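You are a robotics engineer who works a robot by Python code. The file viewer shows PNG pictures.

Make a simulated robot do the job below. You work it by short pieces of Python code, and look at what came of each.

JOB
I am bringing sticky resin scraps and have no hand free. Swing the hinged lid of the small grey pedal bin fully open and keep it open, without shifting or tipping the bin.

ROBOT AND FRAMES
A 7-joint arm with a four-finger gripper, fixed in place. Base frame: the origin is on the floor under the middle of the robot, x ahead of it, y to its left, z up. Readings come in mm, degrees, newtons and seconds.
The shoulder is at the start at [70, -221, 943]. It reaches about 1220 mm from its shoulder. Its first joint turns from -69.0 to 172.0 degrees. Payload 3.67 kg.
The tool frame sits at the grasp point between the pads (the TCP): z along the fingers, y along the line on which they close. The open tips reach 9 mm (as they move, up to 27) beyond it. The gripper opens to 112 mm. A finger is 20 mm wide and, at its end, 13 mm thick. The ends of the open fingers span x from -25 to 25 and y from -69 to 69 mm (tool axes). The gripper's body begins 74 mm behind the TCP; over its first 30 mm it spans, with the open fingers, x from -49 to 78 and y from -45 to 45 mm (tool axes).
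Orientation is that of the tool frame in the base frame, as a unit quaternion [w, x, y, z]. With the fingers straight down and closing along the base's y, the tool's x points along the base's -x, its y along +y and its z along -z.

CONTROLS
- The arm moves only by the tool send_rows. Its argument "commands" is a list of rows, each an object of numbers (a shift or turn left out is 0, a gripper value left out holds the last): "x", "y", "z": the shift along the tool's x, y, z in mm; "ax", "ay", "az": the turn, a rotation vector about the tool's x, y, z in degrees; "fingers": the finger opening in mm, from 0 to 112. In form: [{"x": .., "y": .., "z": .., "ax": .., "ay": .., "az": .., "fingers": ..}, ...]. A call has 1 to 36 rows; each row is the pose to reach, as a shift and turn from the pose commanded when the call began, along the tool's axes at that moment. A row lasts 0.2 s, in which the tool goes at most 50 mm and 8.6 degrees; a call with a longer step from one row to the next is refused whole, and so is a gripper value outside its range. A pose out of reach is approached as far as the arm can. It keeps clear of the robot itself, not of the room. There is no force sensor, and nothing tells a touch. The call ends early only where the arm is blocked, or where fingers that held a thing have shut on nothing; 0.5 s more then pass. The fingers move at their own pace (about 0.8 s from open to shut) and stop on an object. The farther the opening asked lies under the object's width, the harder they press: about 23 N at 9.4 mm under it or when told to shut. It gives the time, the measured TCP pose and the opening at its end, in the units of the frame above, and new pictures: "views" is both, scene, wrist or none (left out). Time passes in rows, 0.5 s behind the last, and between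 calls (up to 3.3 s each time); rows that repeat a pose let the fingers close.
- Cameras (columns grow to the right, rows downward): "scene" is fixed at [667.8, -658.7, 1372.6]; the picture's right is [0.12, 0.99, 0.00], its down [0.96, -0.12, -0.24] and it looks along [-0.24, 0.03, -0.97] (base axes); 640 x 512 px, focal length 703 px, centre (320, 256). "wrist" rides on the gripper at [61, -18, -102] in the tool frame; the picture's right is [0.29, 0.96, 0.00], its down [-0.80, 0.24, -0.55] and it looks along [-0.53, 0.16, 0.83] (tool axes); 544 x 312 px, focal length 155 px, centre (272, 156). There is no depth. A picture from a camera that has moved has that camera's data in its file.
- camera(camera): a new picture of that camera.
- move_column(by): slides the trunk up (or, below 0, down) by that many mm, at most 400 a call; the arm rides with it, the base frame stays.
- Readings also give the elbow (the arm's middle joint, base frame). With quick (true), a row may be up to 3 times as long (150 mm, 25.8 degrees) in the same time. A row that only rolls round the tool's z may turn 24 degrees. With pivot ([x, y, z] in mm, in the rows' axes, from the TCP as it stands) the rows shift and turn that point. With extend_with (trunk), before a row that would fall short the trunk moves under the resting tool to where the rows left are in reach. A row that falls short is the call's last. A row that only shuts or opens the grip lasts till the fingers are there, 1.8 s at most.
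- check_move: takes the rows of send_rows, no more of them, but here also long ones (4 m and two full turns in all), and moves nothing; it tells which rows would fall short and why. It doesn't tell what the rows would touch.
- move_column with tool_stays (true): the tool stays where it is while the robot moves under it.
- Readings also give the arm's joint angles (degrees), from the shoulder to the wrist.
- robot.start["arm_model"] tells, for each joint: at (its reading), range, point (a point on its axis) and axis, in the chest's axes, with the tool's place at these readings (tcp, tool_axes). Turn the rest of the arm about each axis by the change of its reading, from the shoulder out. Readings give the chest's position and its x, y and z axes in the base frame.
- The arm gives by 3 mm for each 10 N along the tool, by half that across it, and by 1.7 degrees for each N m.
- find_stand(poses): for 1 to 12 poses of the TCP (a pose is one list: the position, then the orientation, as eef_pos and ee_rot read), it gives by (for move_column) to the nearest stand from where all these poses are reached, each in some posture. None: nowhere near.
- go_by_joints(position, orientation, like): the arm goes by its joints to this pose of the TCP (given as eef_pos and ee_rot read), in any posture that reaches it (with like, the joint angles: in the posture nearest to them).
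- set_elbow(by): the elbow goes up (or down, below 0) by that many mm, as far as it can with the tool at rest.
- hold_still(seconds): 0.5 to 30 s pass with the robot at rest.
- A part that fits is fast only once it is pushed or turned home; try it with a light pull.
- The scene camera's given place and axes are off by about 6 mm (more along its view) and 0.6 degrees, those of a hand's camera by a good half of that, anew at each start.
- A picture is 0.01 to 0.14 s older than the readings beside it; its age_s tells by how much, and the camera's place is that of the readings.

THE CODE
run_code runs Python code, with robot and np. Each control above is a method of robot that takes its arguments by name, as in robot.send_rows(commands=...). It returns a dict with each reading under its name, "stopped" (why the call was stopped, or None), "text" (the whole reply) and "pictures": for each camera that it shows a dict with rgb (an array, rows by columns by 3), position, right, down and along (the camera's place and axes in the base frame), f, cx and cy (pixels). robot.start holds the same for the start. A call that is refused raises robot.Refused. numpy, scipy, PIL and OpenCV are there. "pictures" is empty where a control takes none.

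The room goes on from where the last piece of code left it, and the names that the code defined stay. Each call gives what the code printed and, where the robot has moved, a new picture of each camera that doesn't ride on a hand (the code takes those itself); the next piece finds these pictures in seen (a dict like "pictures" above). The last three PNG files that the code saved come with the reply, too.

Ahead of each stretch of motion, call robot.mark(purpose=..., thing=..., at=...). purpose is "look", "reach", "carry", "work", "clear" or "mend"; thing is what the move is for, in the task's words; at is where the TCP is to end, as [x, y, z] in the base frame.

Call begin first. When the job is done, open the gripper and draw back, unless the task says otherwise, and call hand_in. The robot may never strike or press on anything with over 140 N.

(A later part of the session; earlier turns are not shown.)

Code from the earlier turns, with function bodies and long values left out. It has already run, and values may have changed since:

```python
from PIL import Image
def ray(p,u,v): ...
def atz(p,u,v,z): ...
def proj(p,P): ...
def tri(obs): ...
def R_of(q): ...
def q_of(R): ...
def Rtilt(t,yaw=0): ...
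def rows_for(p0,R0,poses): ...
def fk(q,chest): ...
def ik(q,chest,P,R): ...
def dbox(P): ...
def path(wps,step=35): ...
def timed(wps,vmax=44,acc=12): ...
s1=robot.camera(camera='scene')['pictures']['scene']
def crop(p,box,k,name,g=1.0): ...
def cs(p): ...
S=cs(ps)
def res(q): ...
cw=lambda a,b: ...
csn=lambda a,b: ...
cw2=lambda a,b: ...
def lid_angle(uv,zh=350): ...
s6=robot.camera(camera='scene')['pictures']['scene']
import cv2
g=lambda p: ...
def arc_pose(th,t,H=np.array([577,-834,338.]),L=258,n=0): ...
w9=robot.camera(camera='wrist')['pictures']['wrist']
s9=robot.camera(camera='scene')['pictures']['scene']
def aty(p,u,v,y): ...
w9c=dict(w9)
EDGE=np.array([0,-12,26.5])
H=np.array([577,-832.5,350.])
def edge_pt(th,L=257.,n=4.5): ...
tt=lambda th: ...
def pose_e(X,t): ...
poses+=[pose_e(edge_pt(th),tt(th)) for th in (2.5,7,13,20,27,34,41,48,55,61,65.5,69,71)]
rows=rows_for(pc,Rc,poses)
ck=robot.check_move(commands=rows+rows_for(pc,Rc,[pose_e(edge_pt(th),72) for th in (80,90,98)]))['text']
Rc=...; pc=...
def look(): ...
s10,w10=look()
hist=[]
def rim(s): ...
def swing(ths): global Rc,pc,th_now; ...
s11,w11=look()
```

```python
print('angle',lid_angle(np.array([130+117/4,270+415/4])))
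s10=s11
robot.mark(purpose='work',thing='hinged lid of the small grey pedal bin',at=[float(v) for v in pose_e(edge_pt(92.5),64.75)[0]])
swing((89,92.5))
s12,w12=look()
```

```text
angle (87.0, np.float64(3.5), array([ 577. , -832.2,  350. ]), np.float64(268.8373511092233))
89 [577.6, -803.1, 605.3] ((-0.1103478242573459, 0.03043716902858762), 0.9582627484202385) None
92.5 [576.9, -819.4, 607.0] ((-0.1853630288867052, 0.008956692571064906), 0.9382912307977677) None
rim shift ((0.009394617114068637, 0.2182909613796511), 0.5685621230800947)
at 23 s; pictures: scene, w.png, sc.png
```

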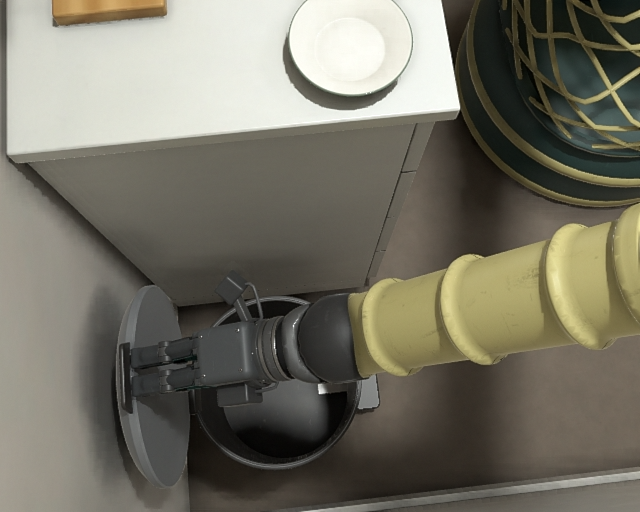

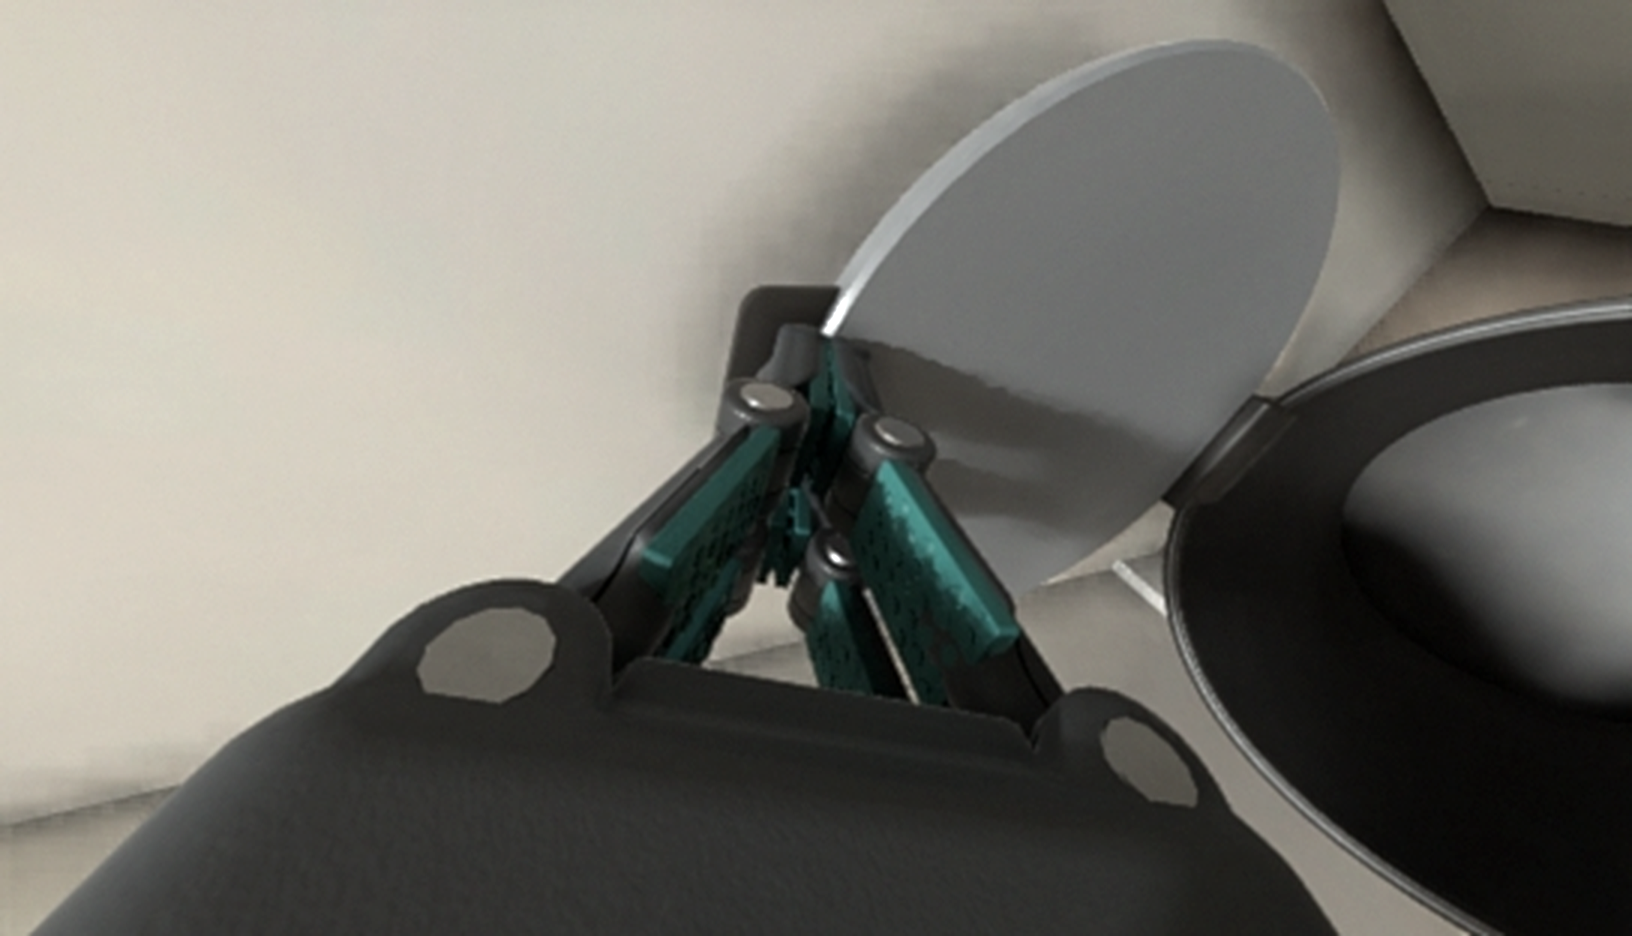

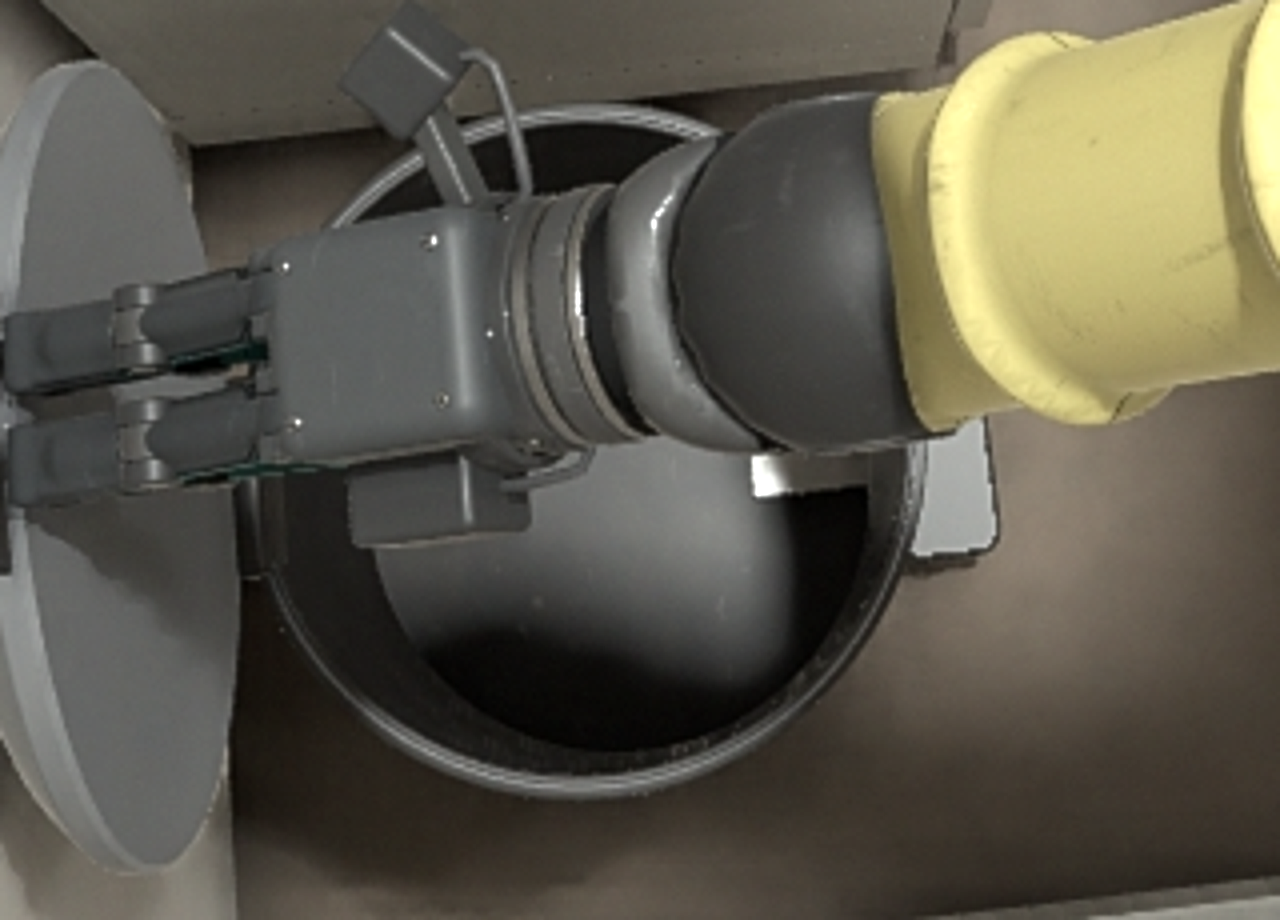

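```python
s13,w13=look()
crop(s12,(80,270,230,500),5,'a.png',1.4);crop(s13,(80,270,230,500),5,'b.png',1.4)
a=Image.open('a.png');b=Image.open('b.png');c=Image.new('RGB',(a.width*2,a.height));c.paste(a,(0,0));c.paste(b,(a.width,0))
import os
for n in ('a.png','b.png','sc.png'): os.remove(n)
c.save('c.png')
```

```text
rim shift ((0.0123878967072244, 0.1968382640261872), 0.5335621209939321)
at 23 s; pictures: w.png, c.png
```

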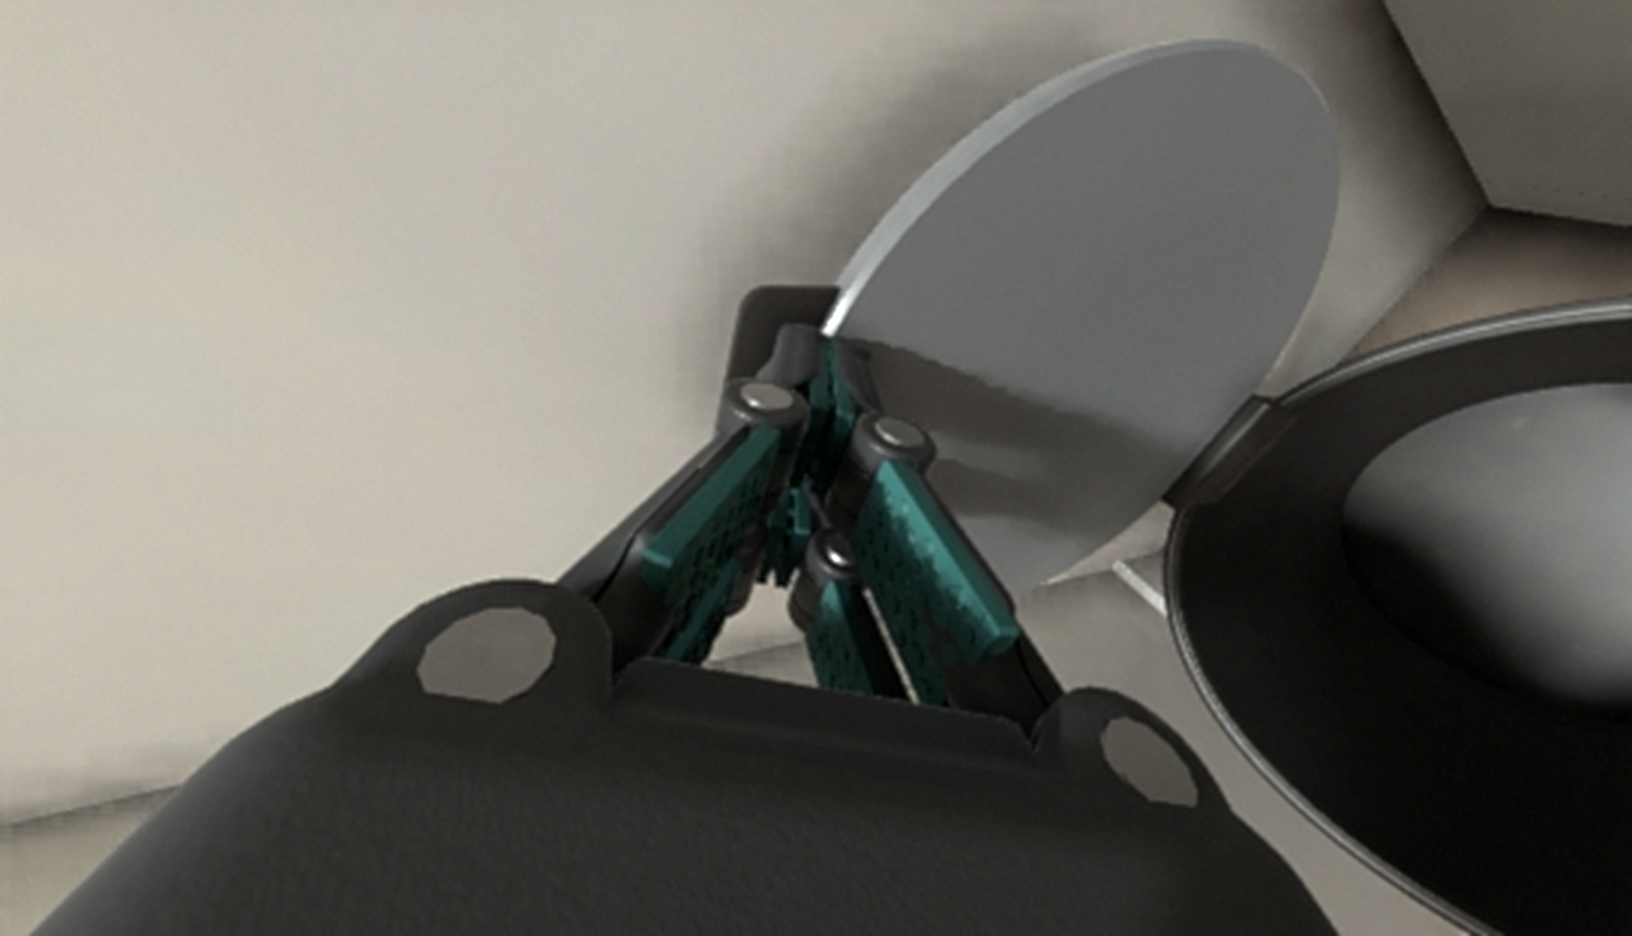

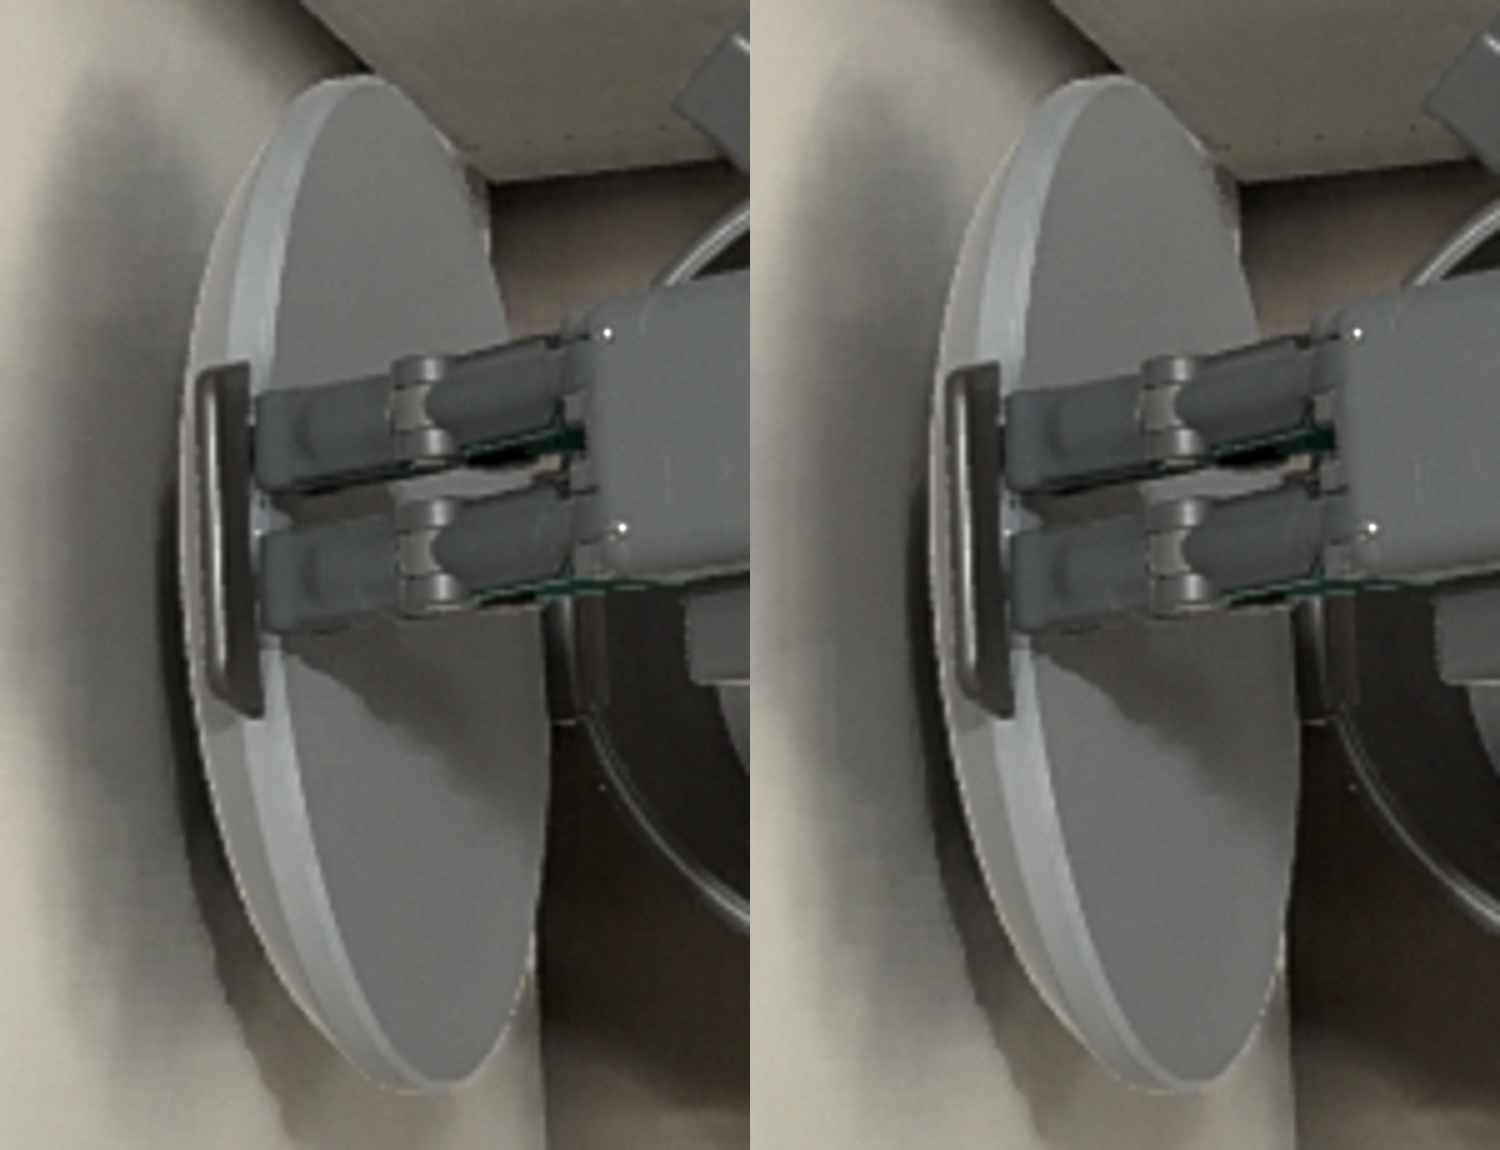

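```python
ims=[];ims2=[]
for th,r in hist+[(92.5,dict(hist[-1][1],pictures=dict(scene=s13,wrist=w13)))]:
    s=r['pictures']['scene'];w=r['pictures']['wrist']
    u,v=proj(S,edge_pt(th));print(th,round(u,1),round(v,1),s['age_s'],w['age_s'],r['clock'])
    im=Image.fromarray(s['rgb']).resize((240,720),Image.BICUBIC,box=(u-18,v-45,u+12,v+45)).point(lambda x:min(255,int(x*1.7)));ims.append(np.array(im))
    ims2.append(np.array(Image.fromarray(w['rgb']).resize((240,300),Image.BICUBIC,box=(238,80,286,140)).point(lambda x:min(255,int(x*1.7)))))
Image.fromarray(np.vstack([np.hstack(ims),np.hstack(ims2)])).save('c.png')
print(lid_angle(np.array([80+213/5,270+535/5])))
```

```text
74.5 208.4 367.0 0.112 0.022 19.1
78 193.9 368.2 0.076 0.02 19.8
81.5 179.2 369.6 0.091 0.035 20.5
85 164.5 371.0 0.089 0.032 21.3
89 147.8 372.8 0.086 0.03 22.1
92.5 133.4 374.4 0.083 0.027 23.3
92.5 133.4 374.4 0.083 0.027 23.3
(95.4, np.float64(2.6), array([ 577. , -832.2,  350. ]), np.float64(268.8373511092233))
at 23 s; pictures: c.png
```

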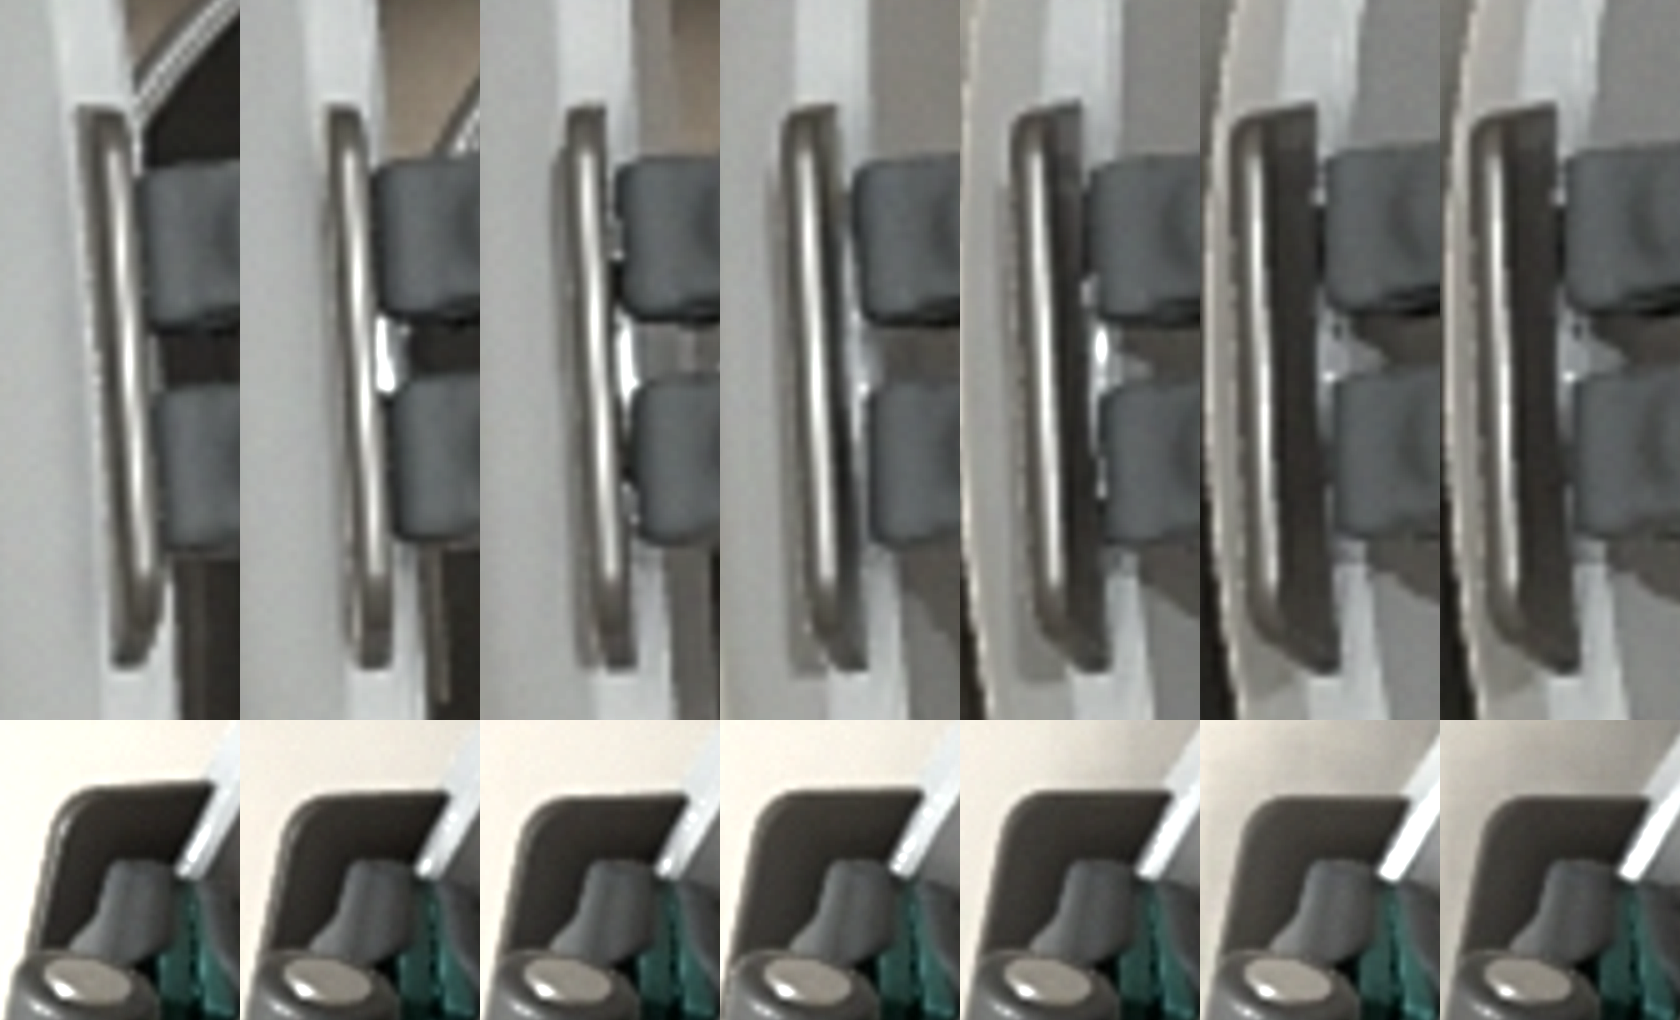

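```python
print(hist[-1][1]['text'])
r=robot.hold_still(seconds=2);print(r['clock'])
s14=robot.camera(camera='scene')['pictures']['scene']
print('lid drift',cv2.phaseCorrelate(g(s13)[416:496,112:176],g(s14)[416:496,112:176]))
print(g(s13)[365:385,114:134].mean(0));print(g(s14)[365:385,114:134].mean(0))
crop(s14,(80,270,230,500),5,'c.png',1.4)
```

```text
clock: 23.3
eef_pos: [576.9, -819.4, 607.0]
ee_rot: [-0.001, 0.001, 0.845, -0.535]
grip_width: 0.4
joint angles: [109.0, 8.9, -40.1, 101.8, -112.5, -28.5, 94.3]
elbow: [559.5, -324.8, 1084.2]
joints allow a turn about the tool's z of: [130.0, -340.0]
trunk travel left (down, up): [-391.0, 449.0]
chest position: [0.5, -0.3, 941.6]
chest axes: [[1.0, 0.0, -0.0002], [0.0, 1.0, 0.0006], [0.0002, -0.0006, 1.0]]
25.3
lid drift ((0.05345841304038146, 0.024935185139447924), 0.9798113632947206)
[ 24.1  40.4 108.8  87.2  81.3  78.9  47.2  54.   98.8 123.8  44.5  24.
  27.9  28.2  27.5  33.2  69.2  70.7  53.9  57.5]
[ 23.7  40.5 108.8  86.9  81.7  79.5  47.3  53.9  99.2 123.8  45.2  24.1
  28.2  29.   27.8  36.   82.   90.3  60.2  55. ]
at 25 s; pictures: scene, c.png
```

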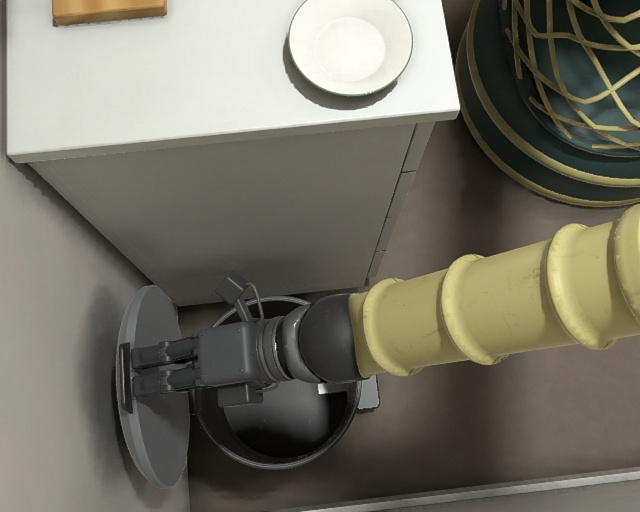

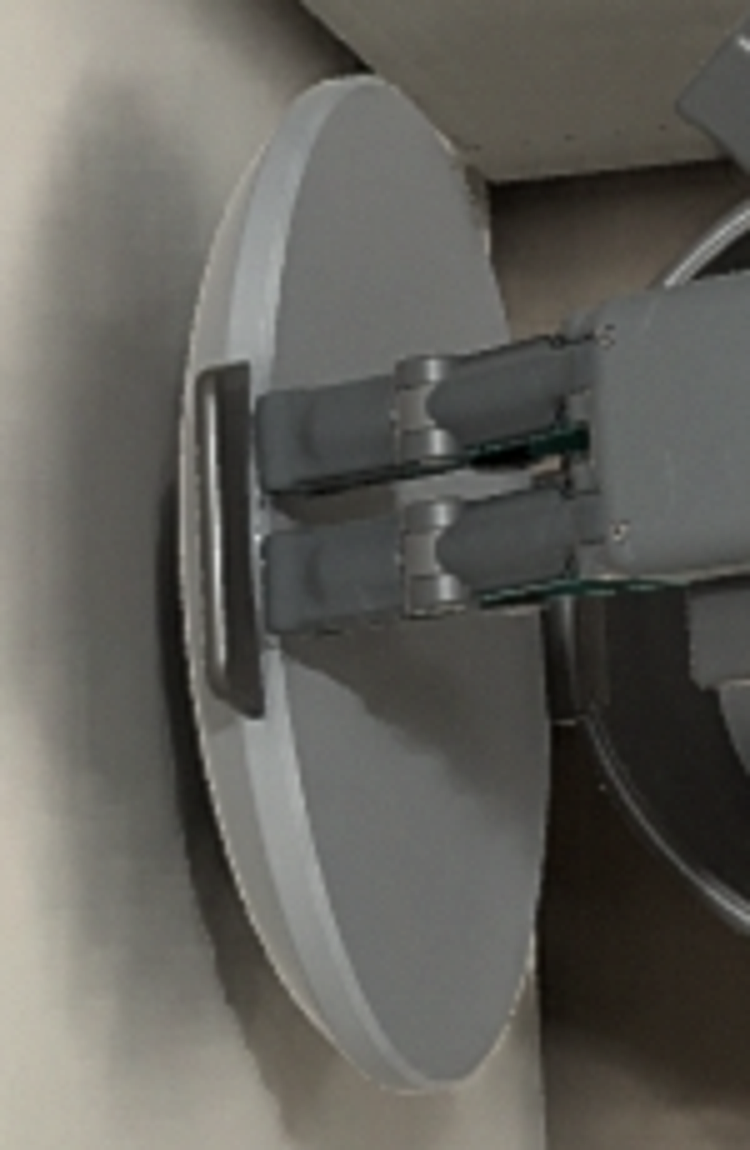

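```python
s10=s14
robot.mark(purpose='work',thing='hinged lid of the small grey pedal bin',at=[float(v) for v in pose_e(edge_pt(93.7),64.15)[0]])
swing((93.7,))
s15=robot.camera(camera='scene')['pictures']['scene']
print(hist[-1][1]['clock'])
print('lid',cv2.phaseCorrelate(g(s14)[416:496,112:176],g(s15)[416:496,112:176]))
print(g(s14)[365:385,108:134].mean(0));print(g(s15)[365:385,108:134].mean(0))
print(g(s14)[388:396,350:384].mean(0));print(g(s15)[388:396,350:384].mean(0))
crop(s15,(80,270,400,500),4,'c.png',1.4)
```

```text
93.7 [577.4, -823.3, 607.3] ((-0.16664250549502668, -0.3245539882282493), 1.005277990102768) None
25.9
lid ((-0.07632029648715388, -0.10084575622044412), 0.977462823688984)
[ 60.1  59.5  55.4  44.5  32.2  28.5  23.7  40.5 108.8  86.9  81.7  79.5
  47.3  53.9  99.2 123.8  45.2  24.1  28.2  29.   27.8  36.   82.   90.3
  60.2  55. ]
[ 59.8  58.8  53.5  41.3  29.   25.5  23.   53.1 103.6  86.1  82.1  72.2
  46.5  62.  117.8  98.3  35.   22.6  25.5  25.4  27.1  39.   63.2  91.4
  61.7  57.7]
[ 31.8  33.9  36.8  39.9  40.6  41.5  77.2  77.5 102.2  99.6  79.6 127.
 133.4 131.2 131.2 131.5 131.6 132.1 132.  132.4 132.9 133.  132.8 133.5
 133.4 134.5 139.1 118.9  57.2  91.   99.5  98.1  99.8  99.9]
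[ 30.9  33.1  35.8  37.8  36.2  44.1  83.8  83.9 105.9 102.6  82.5 131.8
 132.9 131.2 131.1 131.4 131.6 132.5 132.4 132.5 132.9 133.1 133.1 133.2
 133.4 133.8 138.9 114.5  56.4  91.2  99.4  98.2  99.9 100.8]
at 26 s; pictures: scene, c.png
```

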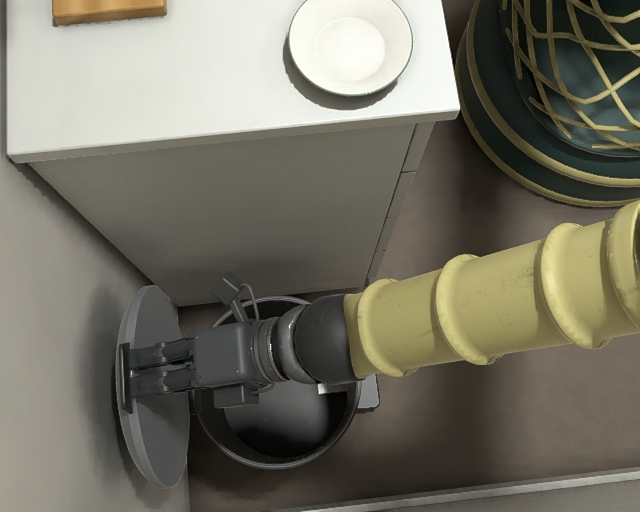

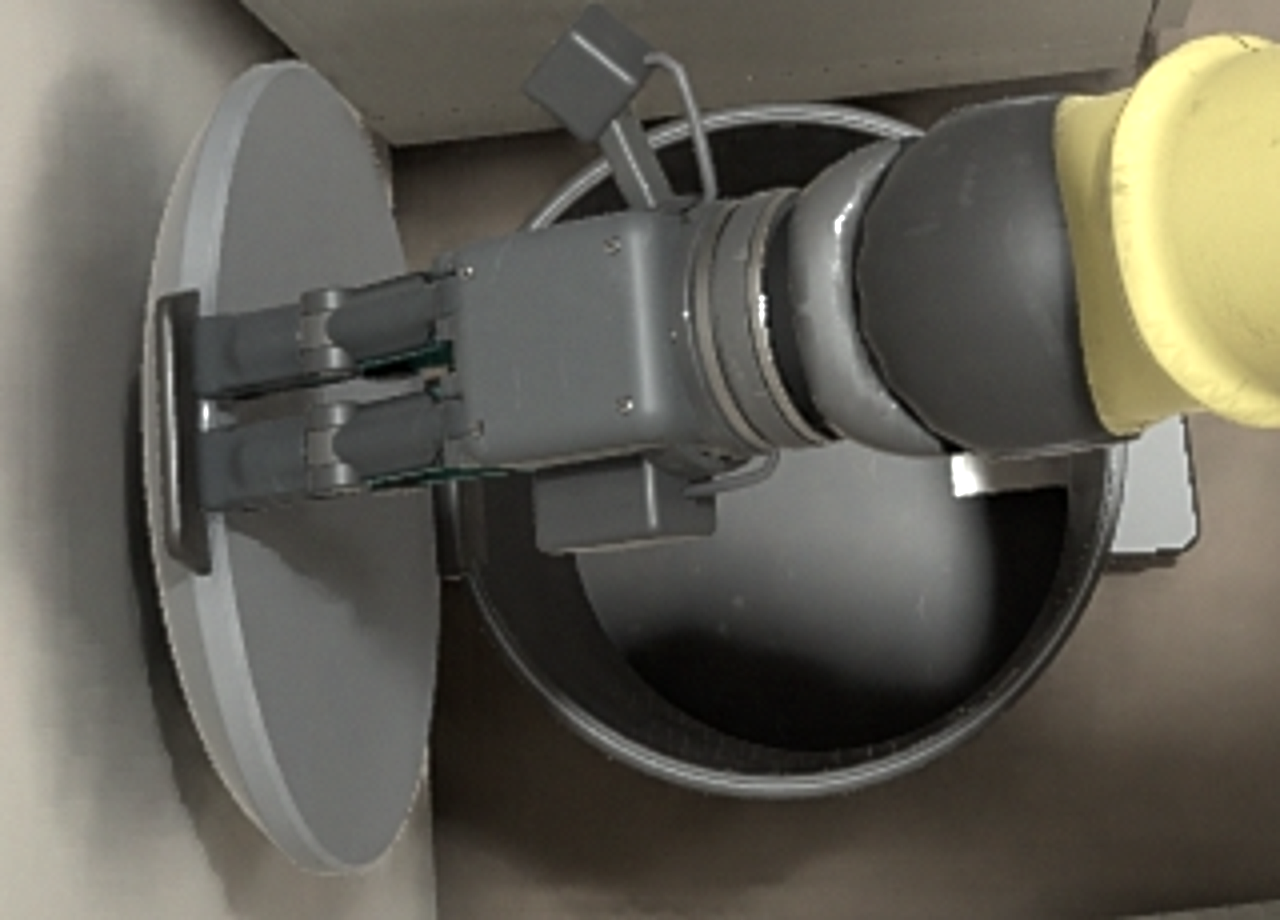

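```python
W=timed([[*pc,64.15],[577,-740,630,62],[577,-600,660,54],[577,-470,680,45]])
poses=[(wv[:3],Rtilt(wv[3]),(None if wv[1]<-790 else 112)) for wv in W]
rows=rows_for(pc,Rc,poses);ck=robot.check_move(commands=rows)['text'];print(ck)
if 'every row is in reach' in ck:
    robot.mark(purpose='clear',thing='hinged lid of the small grey pedal bin',at=[577,-470,680])
    r=robot.send_rows(commands=rows,views='both');print(r['text'],r['stopped'])
    pc,Rc=poses[-1][0].copy(),poses[-1][1]
    s16=r['pictures']['scene'];w16=r['pictures']['wrist']
    print('lid',cv2.phaseCorrelate(g(s14)[416:496,112:176],g(s16)[416:496,112:176]))
    print('rim',cv2.phaseCorrelate(g(s6)[288:480,264:344],g(s16)[288:480,264:344]))
    print('counter things',cv2.phaseCorrelate(g(s1)[0:112,40:424],g(s16)[0:112,40:424]))
    print(g(s14)[365:385,112:128].mean(0));print(g(s16)[365:385,112:128].mean(0))
    crop(s16,(80,270,400,500),4,'c.png',1.3)
    Image.fromarray(w16['rgb']).resize((1632,936),Image.LANCZOS).save('w.png')
```

```text
every row is in reach
clock: 28.5
eef_pos: [578.8, -470.2, 681.7]
ee_rot: [-0.002, -0.003, 0.924, -0.382]
grip_width: 111.5
joint angles: [133.8, -10.1, -18.4, 125.2, -75.9, -25.4, 68.0]
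elbow: [464.5, -141.9, 1270.1]
joints allow a turn about the tool's z of: [50.0, -240.0]
trunk travel left (down, up): [-391.0, 449.0]
chest position: [0.7, -0.1, 941.8]
chest axes: [[1.0, 0.0, -0.0004], [0.0, 1.0, 0.0004], [0.0004, -0.0004, 1.0]] None
lid ((0.10364020116492156, -0.00315268883970532), 0.8947480160742998)
rim ((-0.03558354607501002, -0.19930280783464127), 0.8807919169465701)
counter things ((0.016524199527594874, 0.03233197043730485), 1.001035463768575)
[ 32.2  28.5  23.7  40.5 108.8  86.9  81.7  79.5  47.3  53.9  99.2 123.8
  45.2  24.1  28.2  29. ]
[ 31.4  27.5  22.6  42.4 104.8  85.2  79.4  74.8  46.2  55.4 102.6 117.2
  46.9  33.   36.5  37.2]
at 28 s; pictures: scene, c.png, w.png
```

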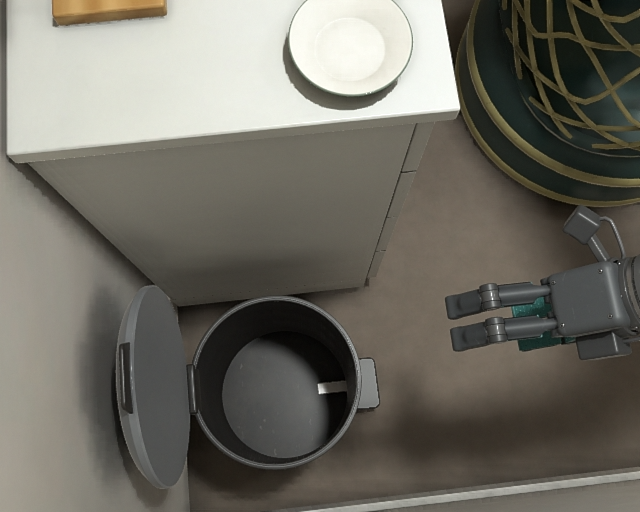

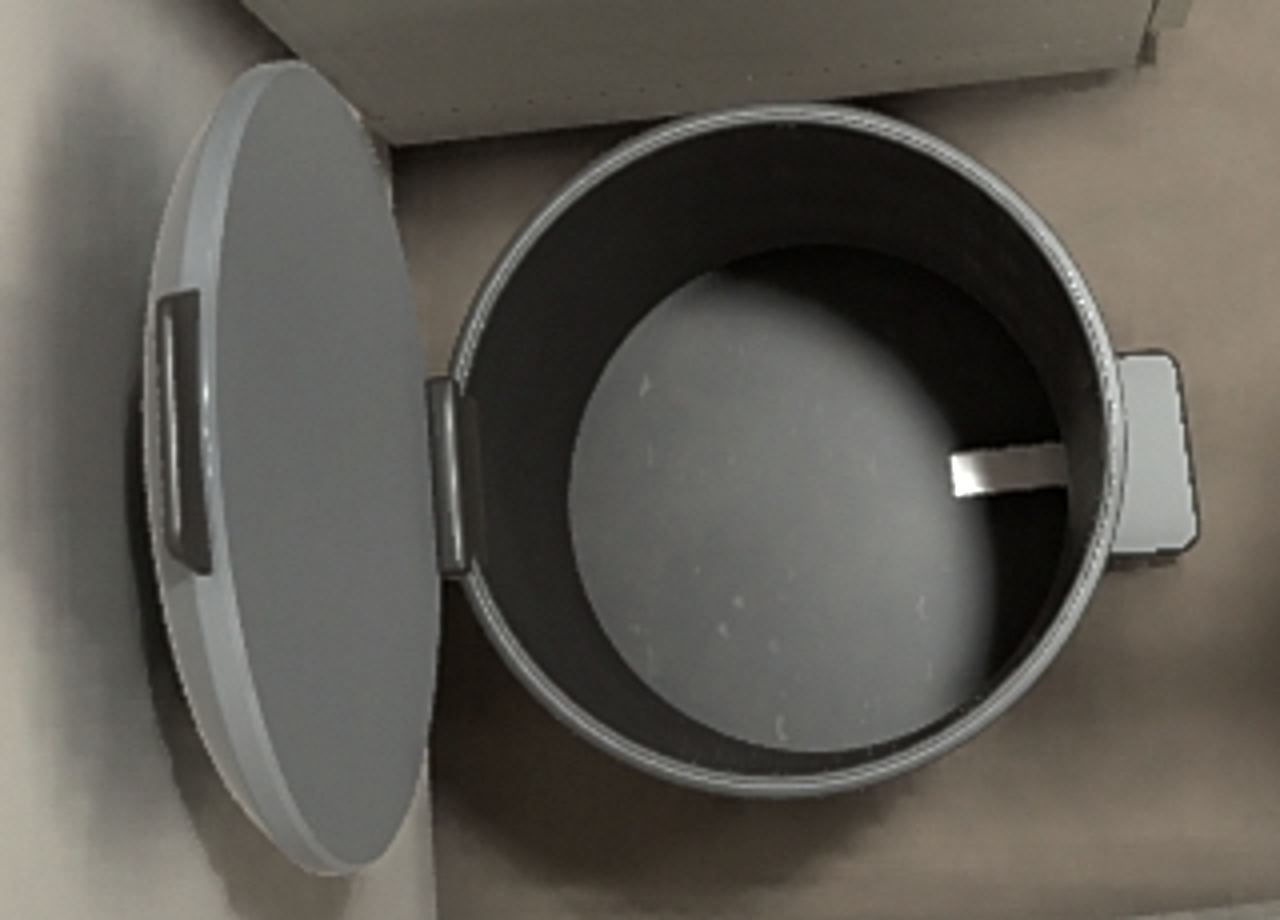

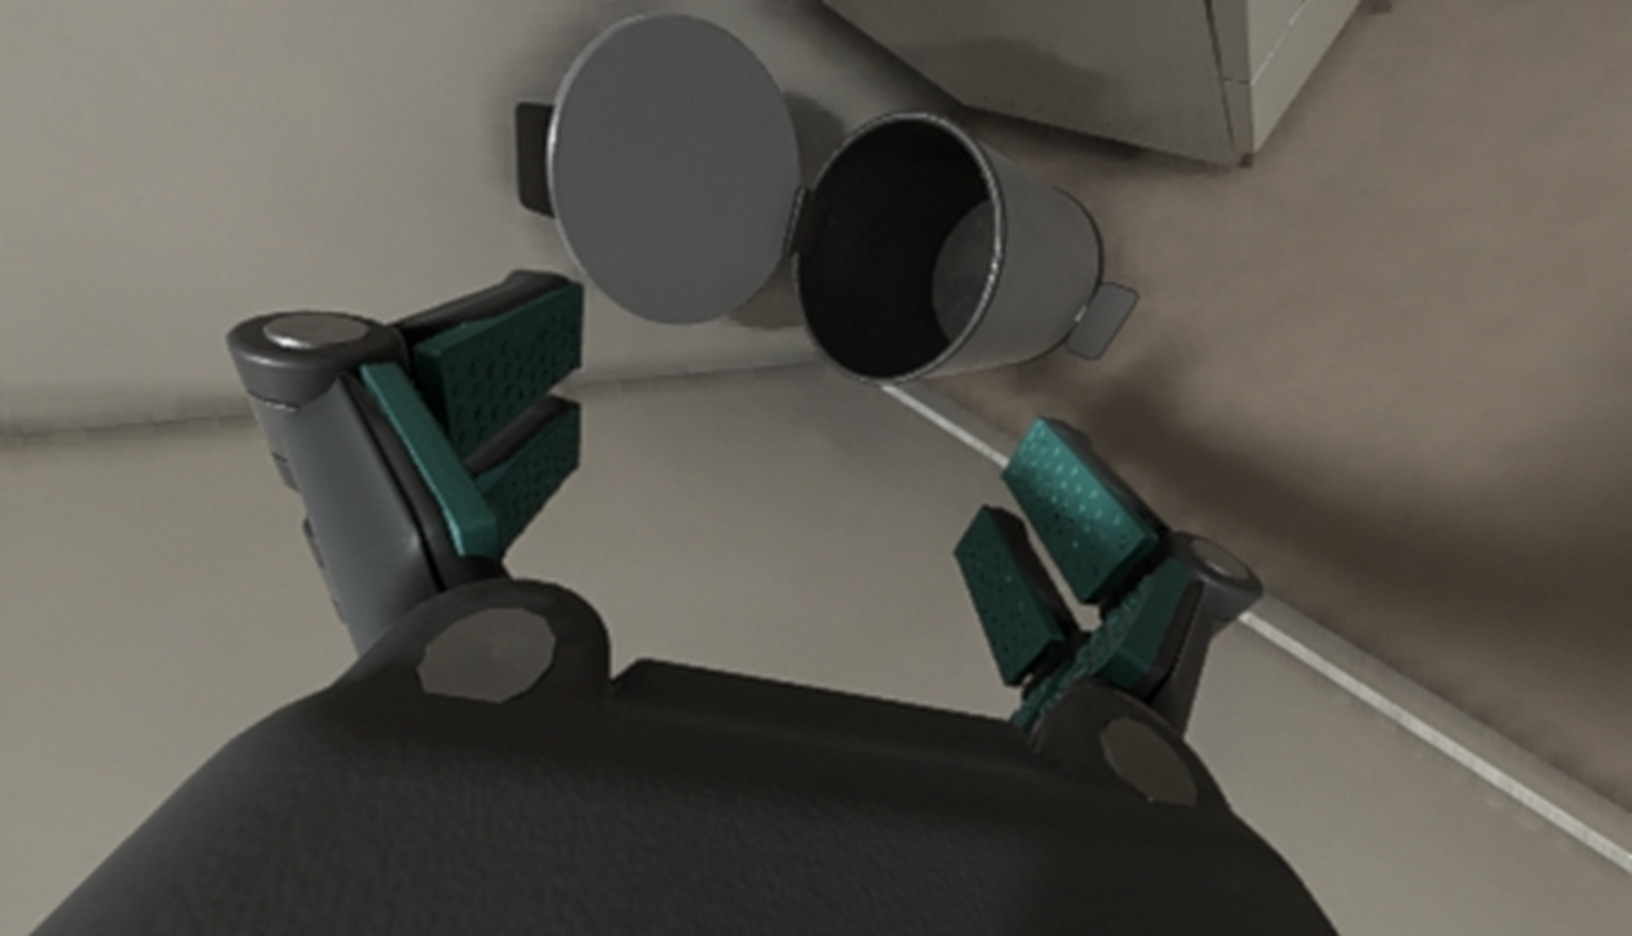

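Request:
hand_in()

```text
Handed in.
```

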